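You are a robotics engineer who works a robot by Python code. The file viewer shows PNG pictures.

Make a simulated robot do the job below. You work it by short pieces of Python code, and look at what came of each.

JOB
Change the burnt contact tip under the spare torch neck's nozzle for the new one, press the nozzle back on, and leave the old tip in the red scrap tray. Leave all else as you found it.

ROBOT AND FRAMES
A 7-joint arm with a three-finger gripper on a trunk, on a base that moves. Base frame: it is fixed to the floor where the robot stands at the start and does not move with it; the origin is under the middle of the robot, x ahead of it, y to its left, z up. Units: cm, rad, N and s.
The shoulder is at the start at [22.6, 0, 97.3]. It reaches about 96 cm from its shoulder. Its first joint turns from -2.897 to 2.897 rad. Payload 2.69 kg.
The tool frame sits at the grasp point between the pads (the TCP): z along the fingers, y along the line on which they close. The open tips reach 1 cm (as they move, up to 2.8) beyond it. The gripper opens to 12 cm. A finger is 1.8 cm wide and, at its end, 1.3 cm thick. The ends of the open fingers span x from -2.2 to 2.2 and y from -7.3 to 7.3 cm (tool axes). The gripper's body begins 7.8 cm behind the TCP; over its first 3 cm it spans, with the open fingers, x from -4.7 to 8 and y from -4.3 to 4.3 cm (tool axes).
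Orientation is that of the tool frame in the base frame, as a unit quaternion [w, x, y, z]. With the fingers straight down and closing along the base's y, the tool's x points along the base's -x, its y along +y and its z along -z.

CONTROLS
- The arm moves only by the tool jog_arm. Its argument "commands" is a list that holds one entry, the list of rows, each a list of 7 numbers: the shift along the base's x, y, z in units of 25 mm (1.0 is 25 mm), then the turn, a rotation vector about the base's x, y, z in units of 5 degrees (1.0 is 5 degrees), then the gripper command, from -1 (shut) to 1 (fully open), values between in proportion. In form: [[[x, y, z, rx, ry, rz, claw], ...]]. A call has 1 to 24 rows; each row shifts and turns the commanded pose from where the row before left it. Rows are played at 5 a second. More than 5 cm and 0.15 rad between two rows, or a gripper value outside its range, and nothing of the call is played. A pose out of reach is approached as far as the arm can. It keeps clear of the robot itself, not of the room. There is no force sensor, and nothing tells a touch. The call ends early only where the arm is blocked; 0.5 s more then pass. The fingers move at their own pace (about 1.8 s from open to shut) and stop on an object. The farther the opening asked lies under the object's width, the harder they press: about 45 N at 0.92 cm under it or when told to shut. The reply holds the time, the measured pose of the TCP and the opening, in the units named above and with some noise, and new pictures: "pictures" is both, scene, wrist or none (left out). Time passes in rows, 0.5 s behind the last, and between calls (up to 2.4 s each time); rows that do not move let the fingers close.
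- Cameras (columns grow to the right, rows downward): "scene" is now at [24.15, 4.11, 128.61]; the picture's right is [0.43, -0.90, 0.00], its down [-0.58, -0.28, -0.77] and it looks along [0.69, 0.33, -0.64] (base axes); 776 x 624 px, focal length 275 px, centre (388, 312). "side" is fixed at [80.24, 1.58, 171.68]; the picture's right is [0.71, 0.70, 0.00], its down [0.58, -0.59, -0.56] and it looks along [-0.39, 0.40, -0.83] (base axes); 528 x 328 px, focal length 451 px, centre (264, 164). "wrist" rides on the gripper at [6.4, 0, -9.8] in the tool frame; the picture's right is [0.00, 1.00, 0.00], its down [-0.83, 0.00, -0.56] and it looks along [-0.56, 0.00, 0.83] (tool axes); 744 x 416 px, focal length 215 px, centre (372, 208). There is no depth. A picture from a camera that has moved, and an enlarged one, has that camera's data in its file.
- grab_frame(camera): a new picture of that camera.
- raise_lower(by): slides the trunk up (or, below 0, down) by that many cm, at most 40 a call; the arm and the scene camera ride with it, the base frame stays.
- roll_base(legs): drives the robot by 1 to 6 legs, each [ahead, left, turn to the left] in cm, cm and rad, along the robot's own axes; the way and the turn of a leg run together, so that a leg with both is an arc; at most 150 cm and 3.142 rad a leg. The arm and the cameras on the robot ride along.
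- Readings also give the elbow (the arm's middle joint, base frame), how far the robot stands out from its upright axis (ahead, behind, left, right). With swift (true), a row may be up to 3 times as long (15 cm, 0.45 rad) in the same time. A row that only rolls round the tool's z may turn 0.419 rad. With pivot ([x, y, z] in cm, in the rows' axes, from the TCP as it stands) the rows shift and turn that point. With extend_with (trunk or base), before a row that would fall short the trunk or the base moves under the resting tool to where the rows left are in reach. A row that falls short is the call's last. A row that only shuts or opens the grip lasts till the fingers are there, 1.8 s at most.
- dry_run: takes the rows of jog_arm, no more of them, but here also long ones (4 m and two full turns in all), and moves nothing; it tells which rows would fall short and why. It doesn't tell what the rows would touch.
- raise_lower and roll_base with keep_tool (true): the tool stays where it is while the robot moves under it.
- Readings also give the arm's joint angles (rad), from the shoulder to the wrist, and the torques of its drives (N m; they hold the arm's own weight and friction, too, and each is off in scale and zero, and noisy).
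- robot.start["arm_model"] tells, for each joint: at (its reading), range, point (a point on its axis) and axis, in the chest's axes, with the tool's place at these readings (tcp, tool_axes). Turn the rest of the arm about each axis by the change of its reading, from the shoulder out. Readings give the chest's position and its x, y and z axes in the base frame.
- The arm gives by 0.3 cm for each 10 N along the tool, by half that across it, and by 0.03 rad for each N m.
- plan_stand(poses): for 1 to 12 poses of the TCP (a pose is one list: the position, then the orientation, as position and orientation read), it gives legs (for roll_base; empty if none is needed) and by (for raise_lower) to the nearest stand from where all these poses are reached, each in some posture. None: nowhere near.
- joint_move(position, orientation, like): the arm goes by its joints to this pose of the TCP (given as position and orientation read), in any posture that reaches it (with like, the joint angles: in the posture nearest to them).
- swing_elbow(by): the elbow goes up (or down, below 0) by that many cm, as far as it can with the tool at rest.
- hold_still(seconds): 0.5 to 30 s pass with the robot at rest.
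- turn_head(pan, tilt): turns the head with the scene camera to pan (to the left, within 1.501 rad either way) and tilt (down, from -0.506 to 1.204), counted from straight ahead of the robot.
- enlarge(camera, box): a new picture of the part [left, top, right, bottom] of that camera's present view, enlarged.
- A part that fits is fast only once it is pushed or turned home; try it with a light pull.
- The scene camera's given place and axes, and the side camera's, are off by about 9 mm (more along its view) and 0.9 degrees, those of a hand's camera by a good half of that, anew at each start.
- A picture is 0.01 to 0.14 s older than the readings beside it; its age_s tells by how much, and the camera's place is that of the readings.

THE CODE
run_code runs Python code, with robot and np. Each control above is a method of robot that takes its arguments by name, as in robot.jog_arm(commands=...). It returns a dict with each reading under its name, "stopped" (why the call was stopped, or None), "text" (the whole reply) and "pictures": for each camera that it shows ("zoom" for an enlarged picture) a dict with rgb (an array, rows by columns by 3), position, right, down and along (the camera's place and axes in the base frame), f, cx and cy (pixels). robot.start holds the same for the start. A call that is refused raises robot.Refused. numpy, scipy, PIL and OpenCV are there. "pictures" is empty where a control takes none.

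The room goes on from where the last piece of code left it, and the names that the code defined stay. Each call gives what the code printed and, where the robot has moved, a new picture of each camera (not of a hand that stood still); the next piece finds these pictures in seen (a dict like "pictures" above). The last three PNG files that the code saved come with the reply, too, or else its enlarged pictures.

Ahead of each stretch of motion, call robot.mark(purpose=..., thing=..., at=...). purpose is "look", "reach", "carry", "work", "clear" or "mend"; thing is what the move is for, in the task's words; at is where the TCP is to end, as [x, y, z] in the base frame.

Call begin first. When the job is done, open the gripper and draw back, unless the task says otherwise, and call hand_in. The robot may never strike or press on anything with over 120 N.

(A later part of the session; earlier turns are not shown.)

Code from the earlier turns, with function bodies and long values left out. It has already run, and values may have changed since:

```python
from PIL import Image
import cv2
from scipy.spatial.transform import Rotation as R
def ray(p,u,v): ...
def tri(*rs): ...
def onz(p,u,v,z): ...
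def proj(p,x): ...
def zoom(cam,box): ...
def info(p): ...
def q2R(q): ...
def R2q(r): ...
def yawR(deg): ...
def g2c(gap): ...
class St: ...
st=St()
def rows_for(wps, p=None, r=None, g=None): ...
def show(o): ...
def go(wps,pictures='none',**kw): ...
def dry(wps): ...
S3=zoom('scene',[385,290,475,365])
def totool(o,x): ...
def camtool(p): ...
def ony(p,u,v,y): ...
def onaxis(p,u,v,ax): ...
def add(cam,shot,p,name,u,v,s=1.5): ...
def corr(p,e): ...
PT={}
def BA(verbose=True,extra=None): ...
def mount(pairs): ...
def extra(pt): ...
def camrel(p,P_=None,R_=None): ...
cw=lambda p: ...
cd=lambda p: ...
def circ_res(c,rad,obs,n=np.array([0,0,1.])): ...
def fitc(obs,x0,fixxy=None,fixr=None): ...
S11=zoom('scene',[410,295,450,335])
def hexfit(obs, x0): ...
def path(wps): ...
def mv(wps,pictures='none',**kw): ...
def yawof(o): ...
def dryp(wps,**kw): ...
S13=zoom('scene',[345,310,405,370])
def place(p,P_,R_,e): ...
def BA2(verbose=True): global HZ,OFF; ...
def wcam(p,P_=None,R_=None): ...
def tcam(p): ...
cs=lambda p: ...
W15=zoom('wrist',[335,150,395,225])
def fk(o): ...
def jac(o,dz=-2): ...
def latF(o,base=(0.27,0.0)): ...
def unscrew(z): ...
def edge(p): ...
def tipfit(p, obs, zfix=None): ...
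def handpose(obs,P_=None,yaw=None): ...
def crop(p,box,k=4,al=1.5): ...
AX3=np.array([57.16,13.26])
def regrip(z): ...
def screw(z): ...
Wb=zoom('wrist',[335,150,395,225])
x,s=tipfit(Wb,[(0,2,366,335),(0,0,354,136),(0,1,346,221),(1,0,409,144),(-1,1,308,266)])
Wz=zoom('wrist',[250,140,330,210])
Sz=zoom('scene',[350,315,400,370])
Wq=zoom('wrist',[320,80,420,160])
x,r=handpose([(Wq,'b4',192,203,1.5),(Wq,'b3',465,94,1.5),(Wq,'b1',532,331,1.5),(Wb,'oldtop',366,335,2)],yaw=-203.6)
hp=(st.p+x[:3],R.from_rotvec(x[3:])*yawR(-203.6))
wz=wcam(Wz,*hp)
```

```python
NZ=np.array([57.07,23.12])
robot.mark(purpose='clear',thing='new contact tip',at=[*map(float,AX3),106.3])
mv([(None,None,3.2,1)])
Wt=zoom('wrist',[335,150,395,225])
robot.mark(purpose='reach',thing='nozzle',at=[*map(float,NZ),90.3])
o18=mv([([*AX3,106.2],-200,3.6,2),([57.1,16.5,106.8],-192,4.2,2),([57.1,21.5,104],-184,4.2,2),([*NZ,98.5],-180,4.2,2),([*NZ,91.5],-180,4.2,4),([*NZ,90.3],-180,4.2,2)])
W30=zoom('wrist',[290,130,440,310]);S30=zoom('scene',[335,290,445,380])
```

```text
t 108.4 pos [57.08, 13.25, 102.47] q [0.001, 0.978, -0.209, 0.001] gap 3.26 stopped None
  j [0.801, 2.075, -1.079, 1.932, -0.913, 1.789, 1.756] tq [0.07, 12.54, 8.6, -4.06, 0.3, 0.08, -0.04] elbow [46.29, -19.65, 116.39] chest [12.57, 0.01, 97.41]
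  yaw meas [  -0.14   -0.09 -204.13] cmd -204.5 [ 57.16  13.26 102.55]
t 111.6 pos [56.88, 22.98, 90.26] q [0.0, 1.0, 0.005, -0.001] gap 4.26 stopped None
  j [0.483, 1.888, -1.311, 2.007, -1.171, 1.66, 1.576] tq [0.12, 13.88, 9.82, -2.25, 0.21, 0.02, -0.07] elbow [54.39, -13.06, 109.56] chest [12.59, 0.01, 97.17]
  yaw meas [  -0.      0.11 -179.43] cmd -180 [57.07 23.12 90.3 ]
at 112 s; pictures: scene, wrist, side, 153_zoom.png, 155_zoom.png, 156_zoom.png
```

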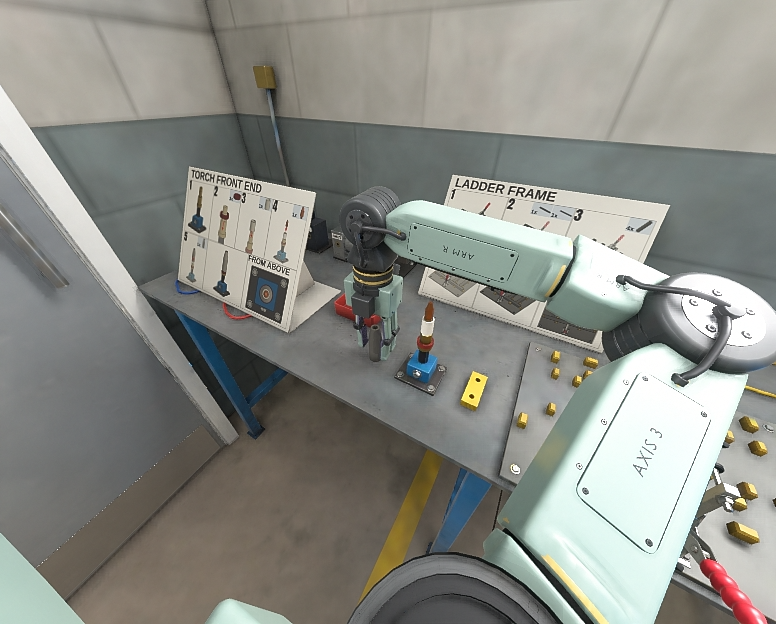

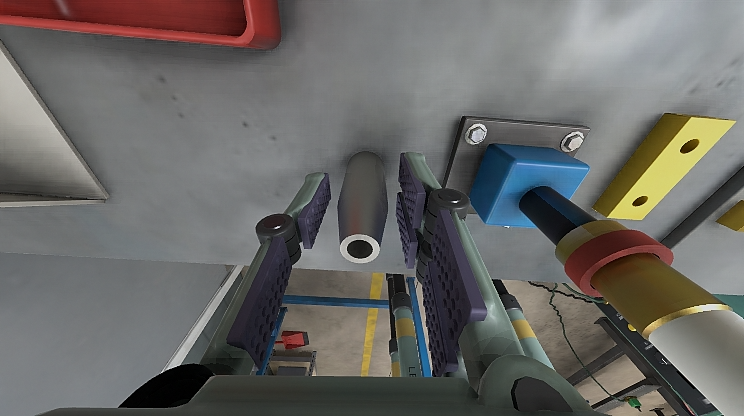

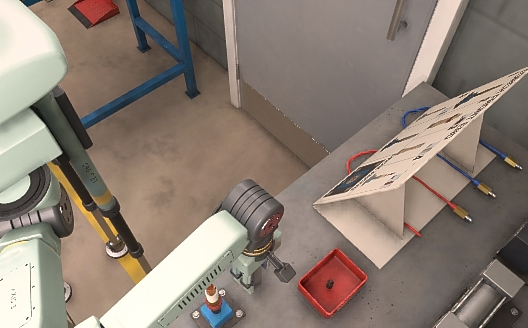

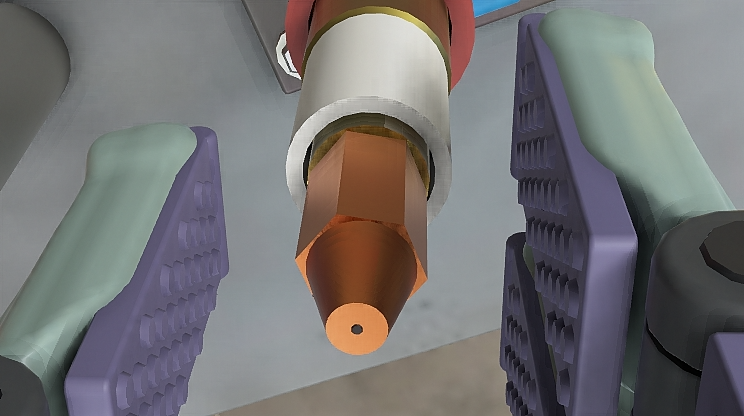

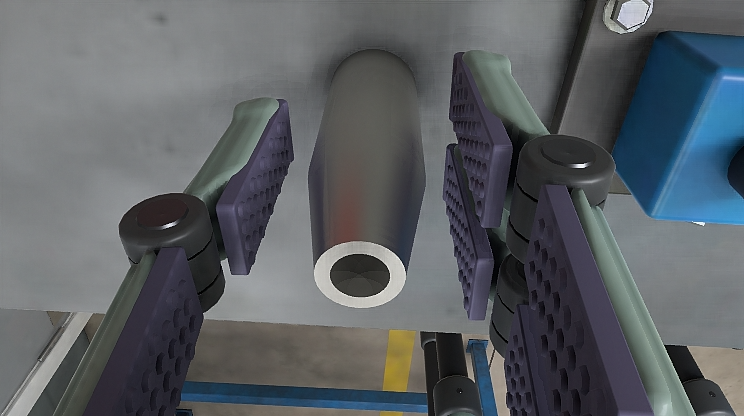

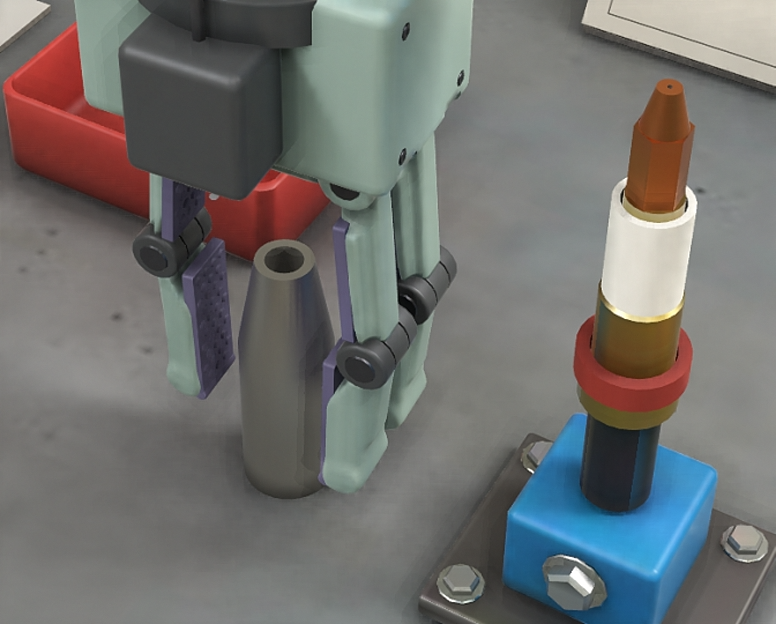

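```python
S31=zoom('scene',[410,295,450,335])
Image.fromarray(np.hstack([S11['rgb'][:,200:560],S31['rgb'][:,200:560]])).save('a.png')
o=mv([(None,None,0,1)])
W31=zoom('wrist',[290,130,440,310])
robot.mark(purpose='carry',thing='nozzle',at=[57.14,13.24,108.4])
o19=mv([([*NZ,92],None,0,2),([57.1,22.6,101],None,0,4),([57.1,20.3,107.5],None,0,3),([57.12,16.5,109.5],None,0,2),([57.14,13.6,109.4],None,0,2),([57.14,13.24,108.4],None,0,2)])
W32=zoom('wrist',[290,130,440,310]);S32=zoom('scene',[395,240,465,360]);W33=zoom('wrist',[330,100,410,170])
Image.fromarray(np.hstack([W32['rgb'][:,200:540],W33['rgb']])).save('b.png');Image.fromarray(S32['rgb']).save('c.png')
```

```text
t 112.5 pos [56.88, 22.98, 90.25] q [0.0, 1.0, 0.005, -0.001] gap 2.6 stopped None
  j [0.483, 1.888, -1.311, 2.007, -1.171, 1.66, 1.576] tq [0.16, 14.22, 9.95, -2.36, 0.25, 0.17, -0.03] elbow [54.39, -13.06, 109.56] chest [12.59, 0.01, 97.18]
  yaw meas [  -0.      0.11 -179.43] cmd -180 [57.07 23.12 90.3 ]
t 115.9 pos [56.94, 12.99, 108.4] q [0.0, 1.0, 0.004, -0.001] gap 2.6 stopped None
  j [0.695, 2.032, -0.951, 1.789, -0.925, 1.995, 1.382] tq [0.05, 13.56, 8.26, -3.83, 0.36, 0.08, -0.06] elbow [48.34, -18.05, 115.11] chest [12.56, 0.0, 97.45]
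  yaw meas [  -0.      0.11 -179.54] cmd -180 [ 57.14  13.24 108.4 ]
at 116 s; pictures: scene, wrist, side, a.png, b.png, c.png
```

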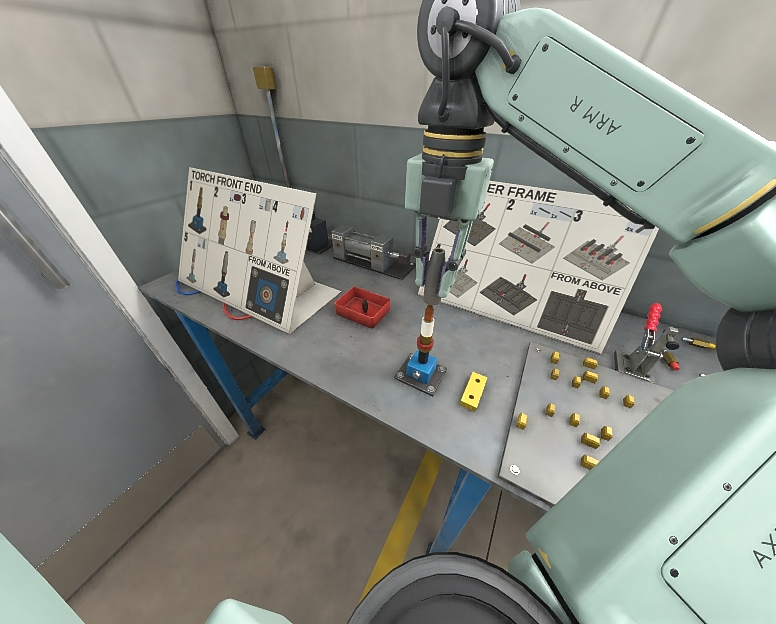

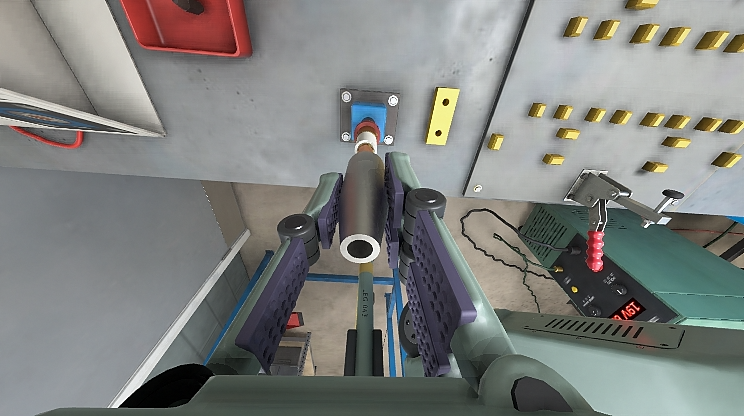

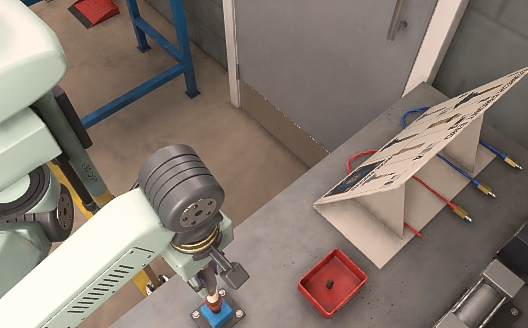

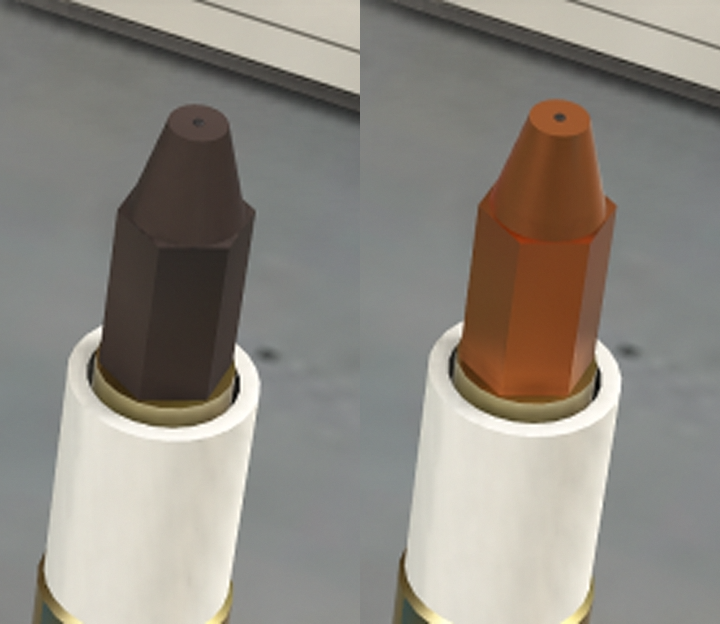

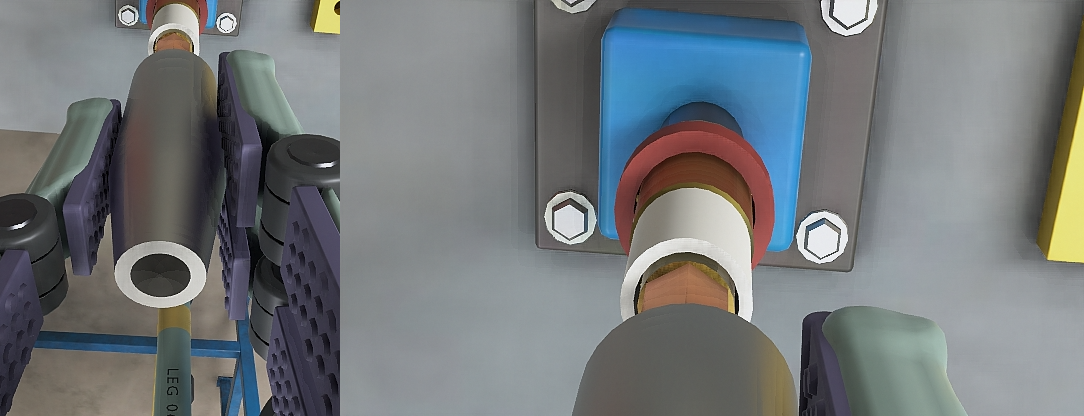

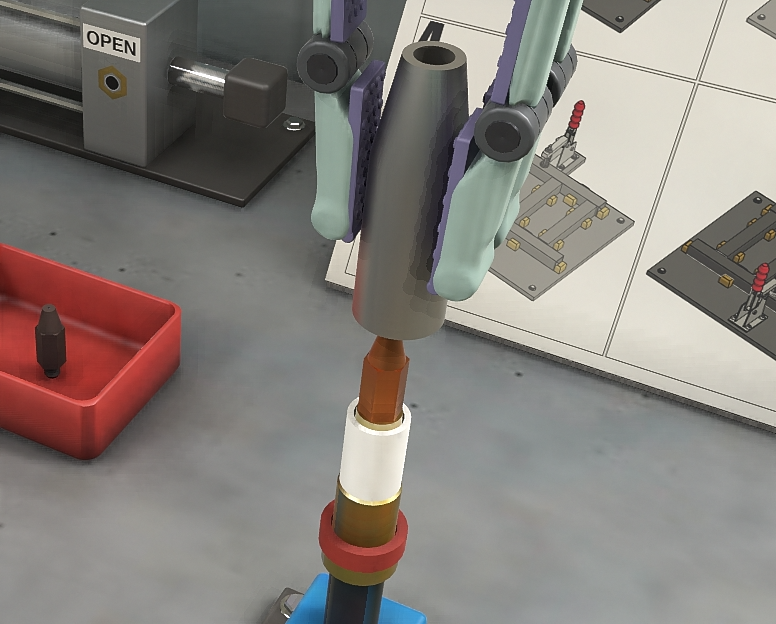

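```python
S33=zoom('scene',[400,295,455,360]);S34=zoom('scene',[400,240,460,320])
x,r=handpose([(W33,'b2',229,219,1.5),(W33,'b1',482,240,1.5),(W33,'b3',508,9,2.5)]);print(x,r)
hp=(st.p+x[:3],R.from_rotvec(x[3:])*st.r)
def overlay(p,circles,k=1):
    im=np.ascontiguousarray(p['rgb']).copy()
    for c,rad in circles:
        for a in np.linspace(0,2*np.pi,48,endpoint=False):
            u,v=proj(p,np.array(c)+[rad*np.cos(a),rad*np.sin(a),0]);cv2.circle(im,(int(round(u)),int(round(v))),1,(0,255,0),-1)
    return im
A=PT['oldtop'][:2]
cir=[([*A,103.35],1.36),([*A,111.6],.85),([*A,99.45],1.0)]
Image.fromarray(overlay(wcam(W33,*hp),cir)).save('a.png');Image.fromarray(overlay(cs(S33),cir)).save('b.png');Image.fromarray(overlay(cs(S34),cir)).save('c.png')
print('top',tri(ray(wcam(W32,*hp),360,274),ray(cs(S32),434,55)))
```

```text
[-0.106 -0.095  0.182  0.     0.001  0.003] [ 0.2  1.6  0.  -0.4 -0.1 -1.6]
top (array([ 57.079,  13.078, 111.673]), [0.01, 0.01])
at 116 s; pictures: a.png, b.png, c.png
```

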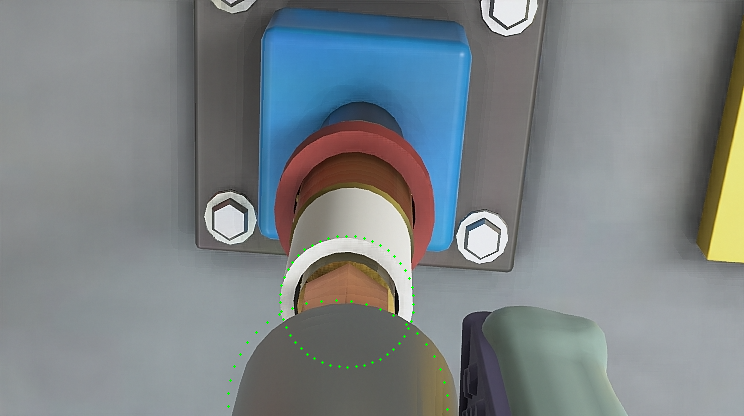

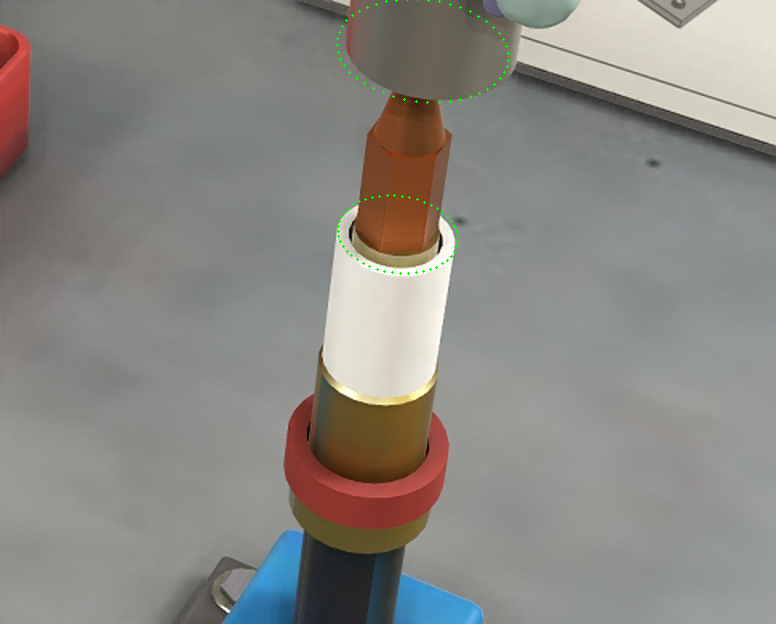

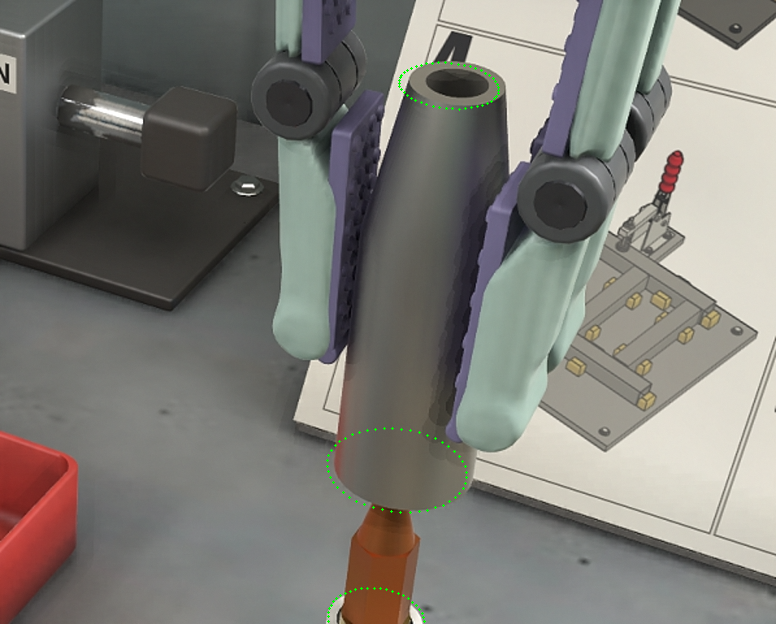

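```python
AN=np.array([57.16,13.36])
robot.mark(purpose='work',thing='nozzle',at=[*map(float,AN),99.0])
o20=mv([([*AN,107.6],None,0,1),([*AN,105],None,0,3),([*AN,102.3],None,0,5)]);print(latF(o20))
W34=zoom('wrist',[290,130,440,310]);S35=zoom('scene',[385,275,475,365])
```

```text
t 117.9 pos [57.09, 13.1, 102.33] q [0.0, 1.0, 0.005, -0.001] gap 2.6 stopped None
  j [0.724, 1.953, -1.021, 1.936, -0.986, 1.897, 1.41] tq [0.3, 13.58, 9.07, -3.47, 0.26, 0.04, -0.06] elbow [49.11, -19.72, 112.93] chest [12.56, 0.01, 97.45]
  yaw meas [  -0.      0.11 -179.43] cmd -180 [ 57.16  13.36 102.3 ]
[ 0.017 -0.161]
at 118 s; pictures: scene, wrist, side, 169_zoom.png, 170_zoom.png
```

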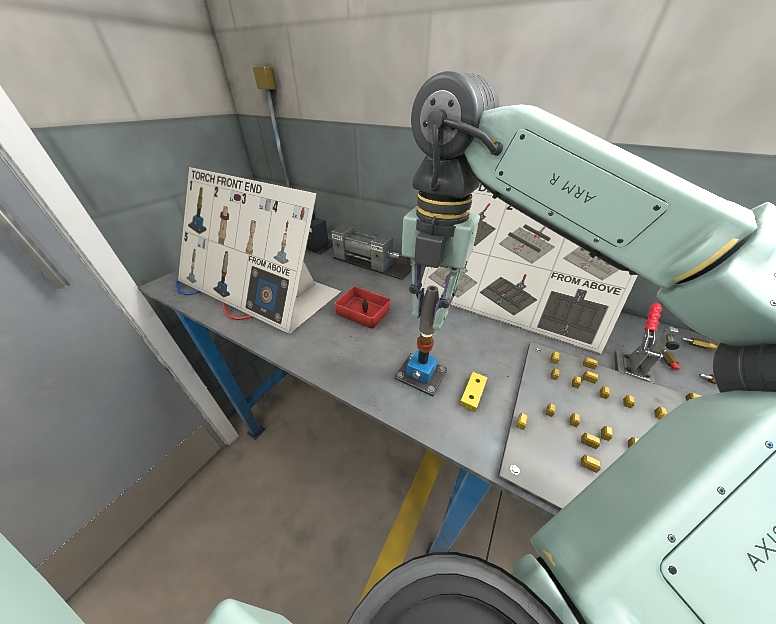

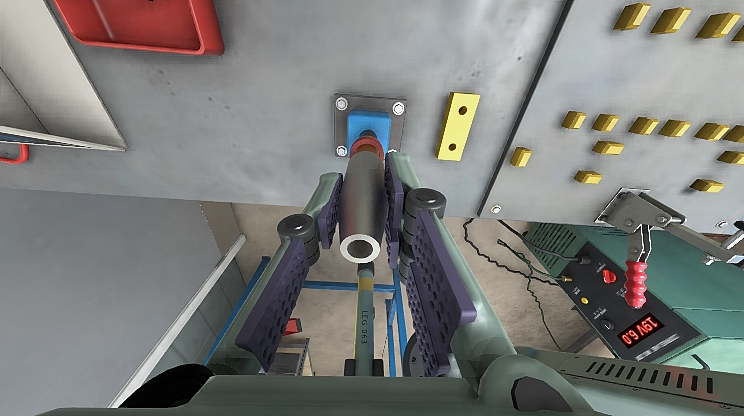

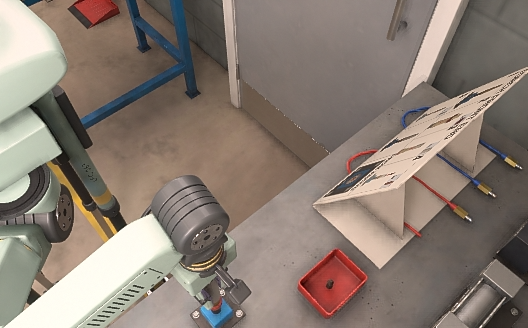

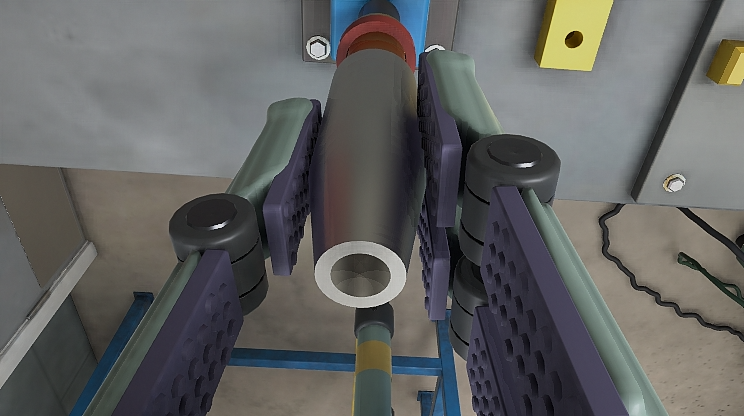

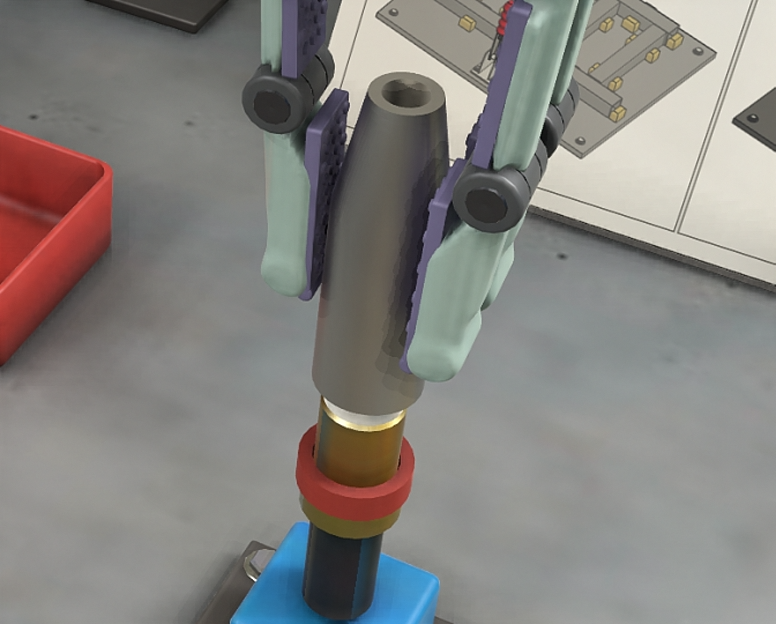

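```python
robot.mark(purpose='work',thing='nozzle',at=[*map(float,AN),98.4])
o21=mv([([*AN,100.3],None,0,4),([*AN,98.4],None,0,5)]);print(latF(o21))
W35=zoom('wrist',[290,130,440,310]);S36=zoom('scene',[385,290,475,365])
```

```text
t 119.9 pos [56.91, 13.19, 99.61] q [0.0, 1.0, 0.004, 0.002] gap 2.6 stopped None
  j [0.731, 1.913, -1.054, 1.993, -1.03, 1.862, 1.426] tq [-0.81, 8.63, 0.63, 1.71, 0.14, -0.52, -0.09] elbow [49.59, -20.13, 111.05] chest [12.53, -0.02, 97.32]
  yaw meas [   0.     -0.23 -179.54] cmd -180 [57.16 13.36 98.4 ]
[0.804 1.944]
at 120 s; pictures: scene, wrist, side, 173_zoom.png, 174_zoom.png
```

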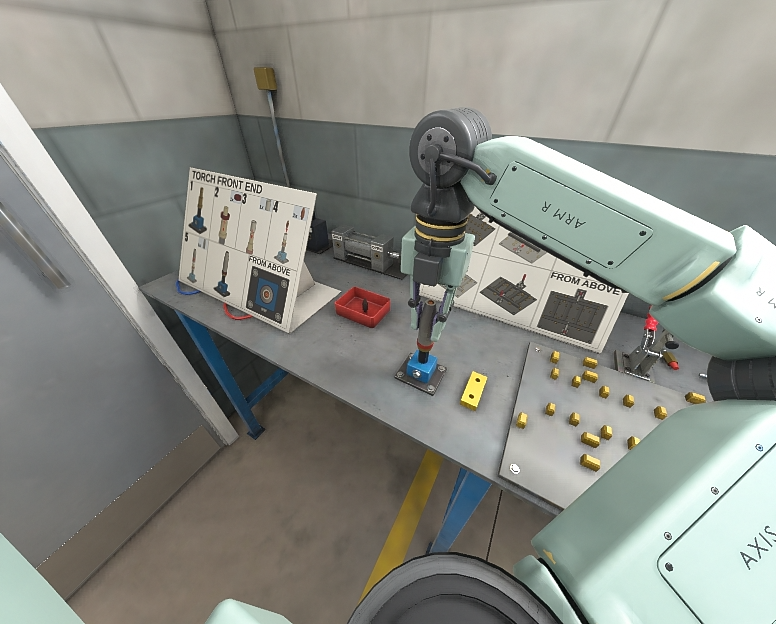

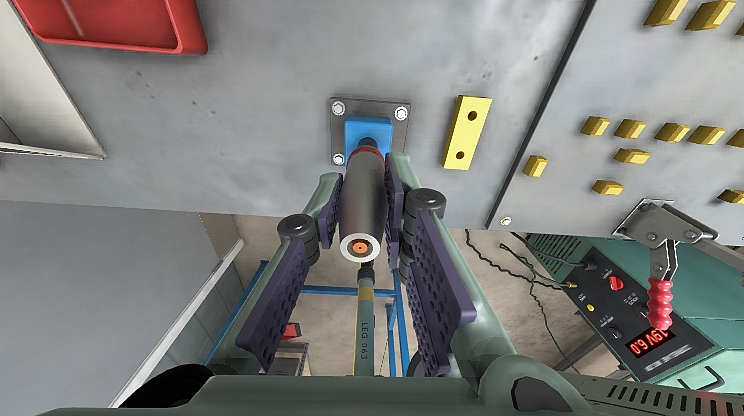

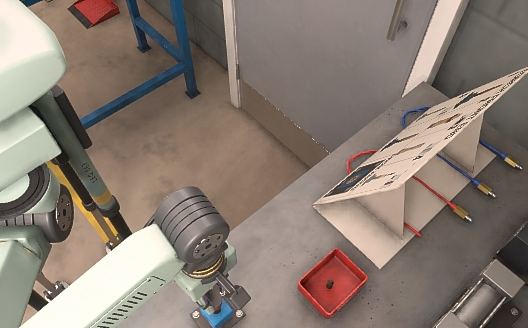

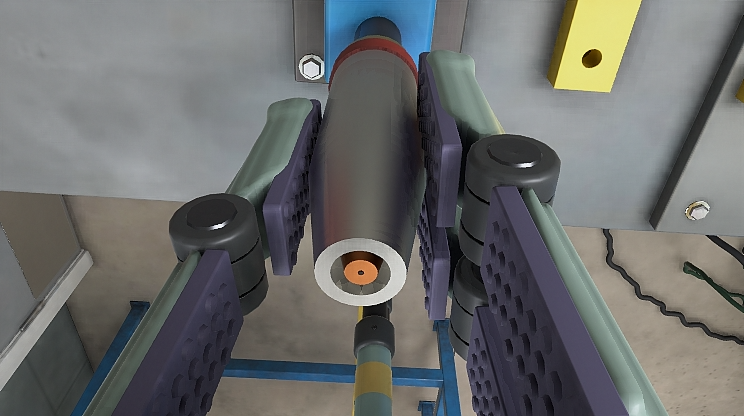

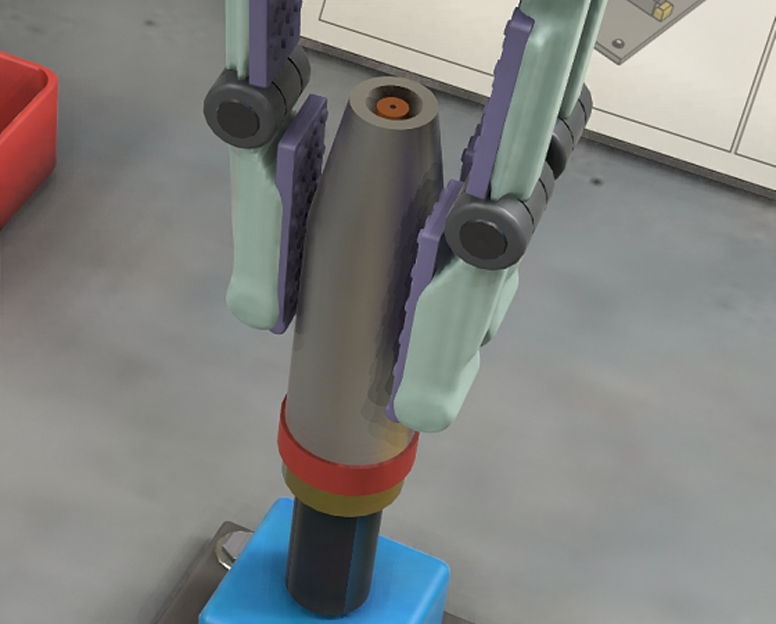

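```python
o22=mv([([*AN,99.55],None,0,2),([*AN,100.05],None,0,2)]);print(latF(o22))
W36=zoom('wrist',[290,130,440,310]);S37=zoom('scene',[385,290,475,365])
Image.fromarray(np.hstack([S3['rgb'][:,240:500],S36['rgb'][:,240:500],S37['rgb'][:,240:500]])).resize((1170,936),Image.LANCZOS).save('a.png')
```

```text
t 120.9 pos [56.96, 13.2, 99.65] q [0.001, 1.0, 0.004, -0.003] gap 2.6 stopped None
  j [0.731, 1.918, -1.054, 1.984, -1.018, 1.868, 1.422] tq [0.25, 15.88, 12.24, -6.75, -0.43, -0.18, -0.06] elbow [49.25, -19.81, 111.25] chest [12.58, -0.11, 97.12]
  yaw meas [  -0.11    0.34 -179.54] cmd -180 [ 57.16  13.36 100.05]
[2.936 0.295]
at 121 s; pictures: scene, wrist, side, a.png
```

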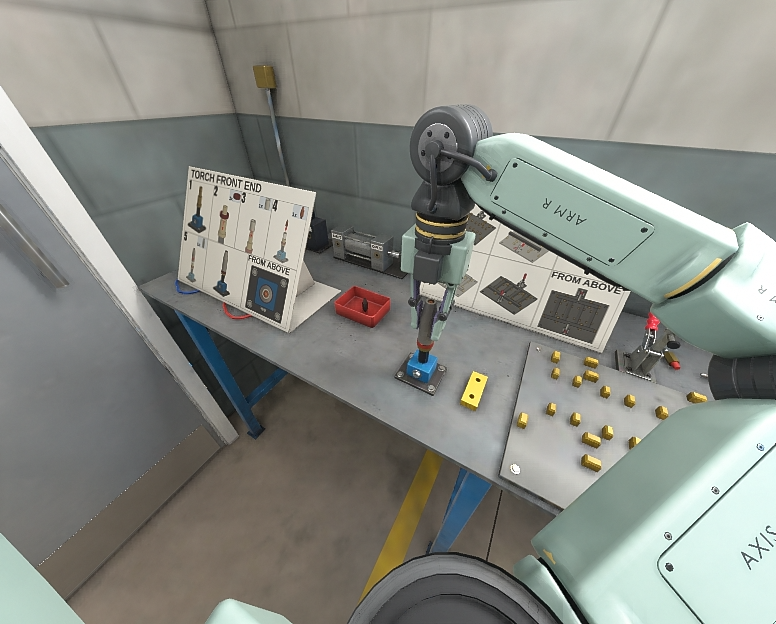

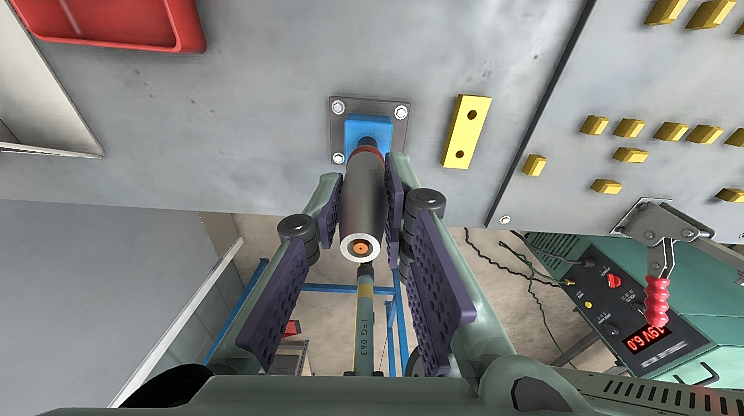

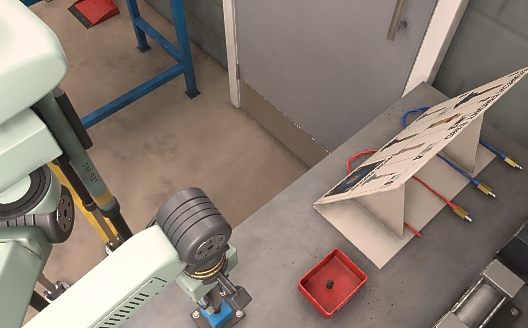

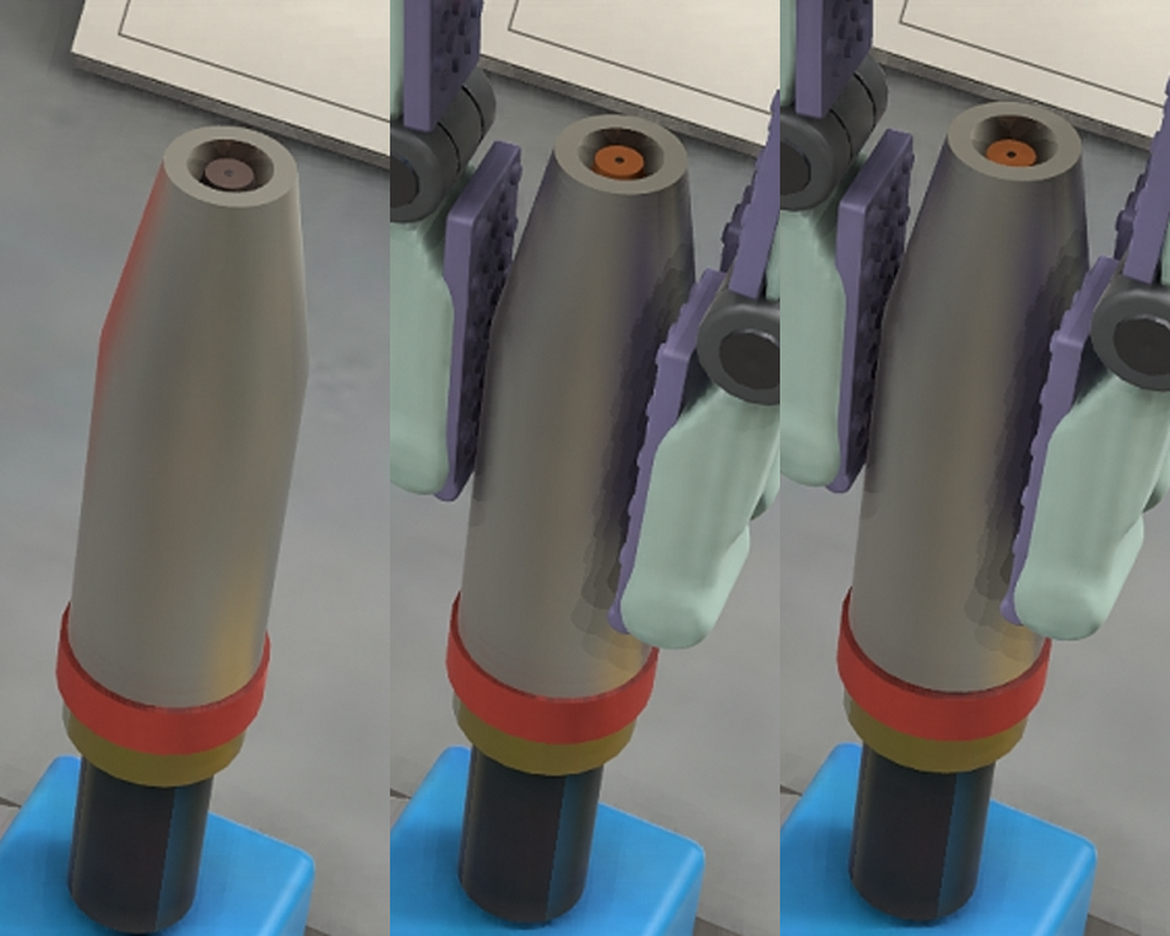

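```python
o23=mv([([*AN,98.4],None,0,4),([*AN,99.45],None,0,3),(None,None,4.5,1)])
S38=zoom('scene',[385,290,475,365]);W38=zoom('wrist',[290,130,440,310])
Image.fromarray(np.hstack([S3['rgb'][:,240:500],S38['rgb'][:,240:500]])).resize((780,936),Image.LANCZOS).save('a.png')
```

```text
t 123.1 pos [57.11, 13.09, 99.52] q [0.0, 1.0, 0.003, 0.002] gap 4.53 stopped None
  j [0.735, 1.918, -1.056, 1.995, -1.025, 1.857, 1.424] tq [0.03, 12.74, 9.03, -3.1, 0.26, 0.08, -0.05] elbow [49.18, -19.68, 111.12] chest [12.56, -0.12, 97.15]
  yaw meas [   0.     -0.23 -179.66] cmd -180 [57.16 13.36 99.45]
at 123 s; pictures: scene, wrist, side, a.png
```

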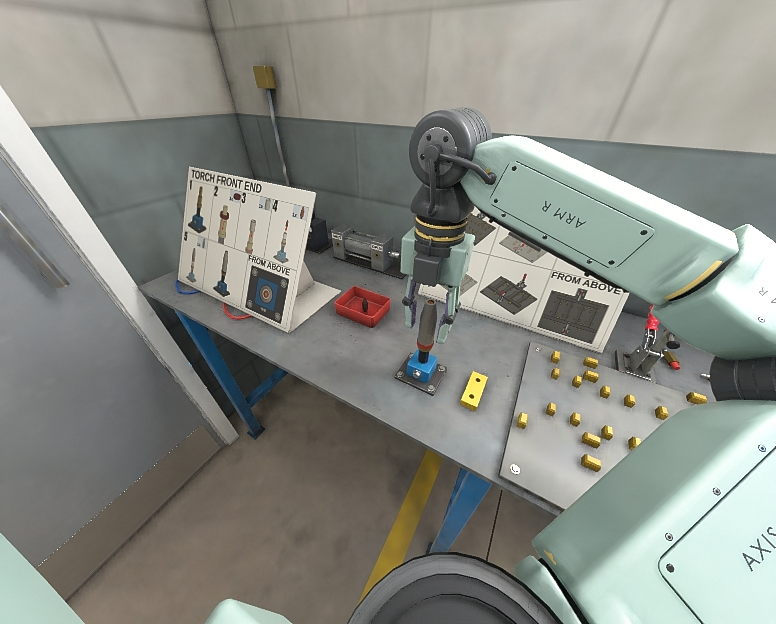

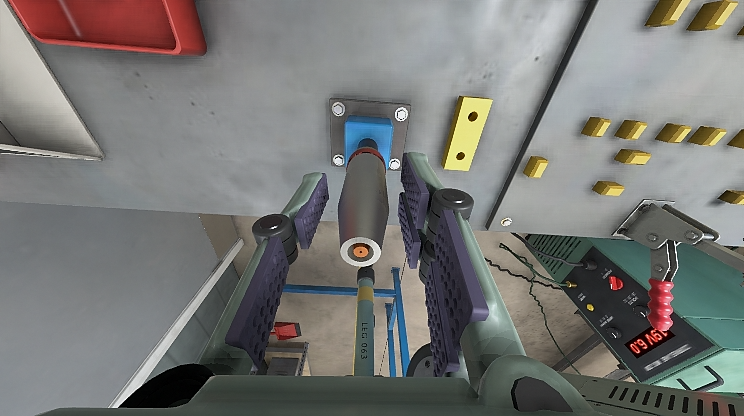

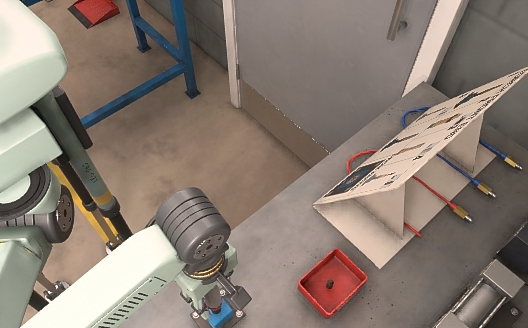

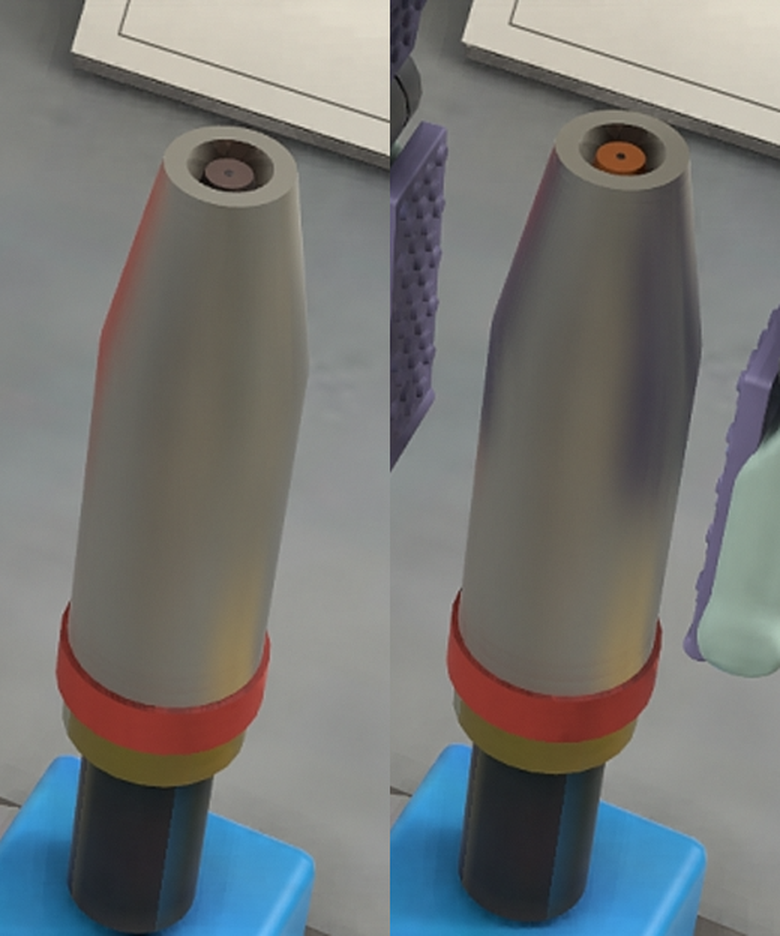

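```python
robot.mark(purpose='clear',thing='nozzle',at=[45,19,108])
o24=mv([([*AN,106.5],None,8,3),([54.5,14.5,108.5],None,10,2),([45,19,108],None,12,4)])
Z1=zoom('scene',[325,275,505,420]);Z2=zoom('side',[180,230,390,328])
```

```text
t 125.3 pos [44.94, 18.81, 108.07] q [0.0, 1.0, 0.003, 0.002] gap 12.0 stopped None
  j [0.599, 2.117, -0.836, 1.993, -0.735, 1.888, 1.744] tq [-0.18, 9.58, 6.86, -4.91, 0.39, 0.01, -0.03] elbow [48.49, -14.48, 117.96] chest [12.56, -0.12, 97.17]
  yaw meas [   0.     -0.23 -179.66] cmd -180 [ 45.  19. 108.]
at 125 s; pictures: scene, wrist, side, 185_zoom.png, 186_zoom.png
```

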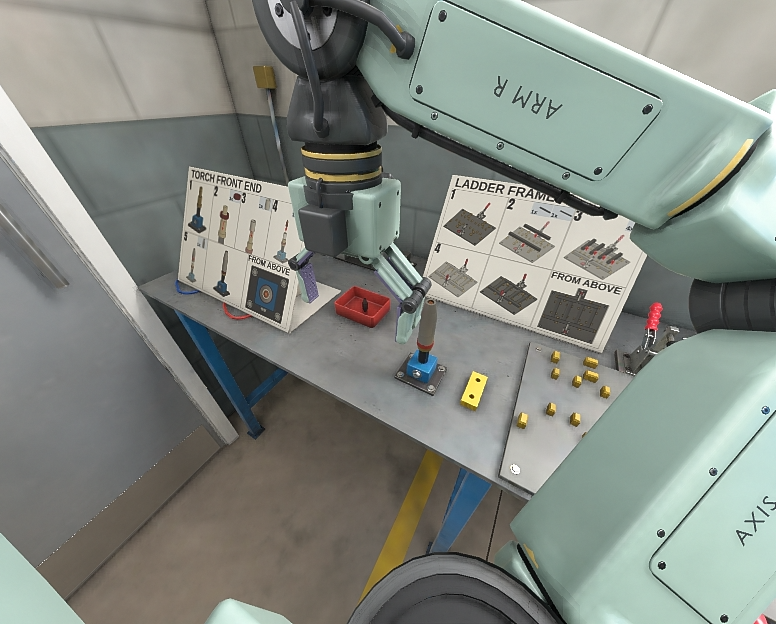

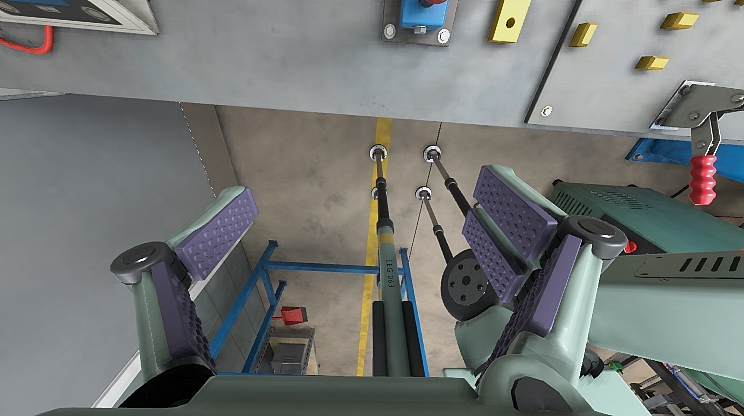

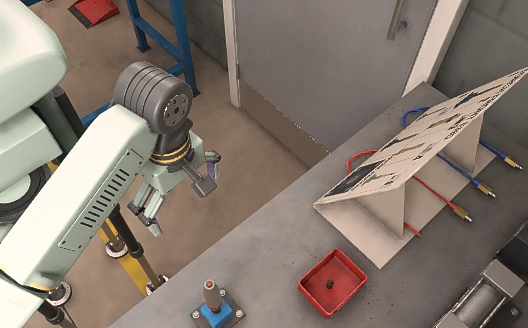

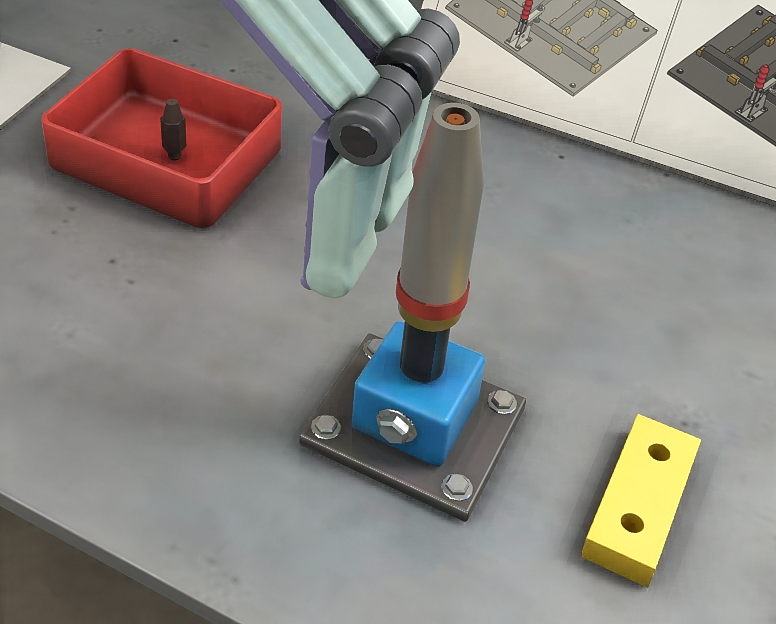

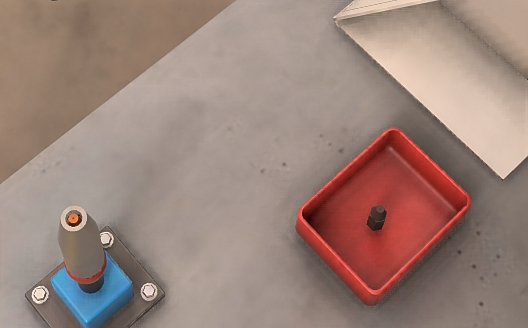

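Request:
hand_in()

```text
Handed in.
```

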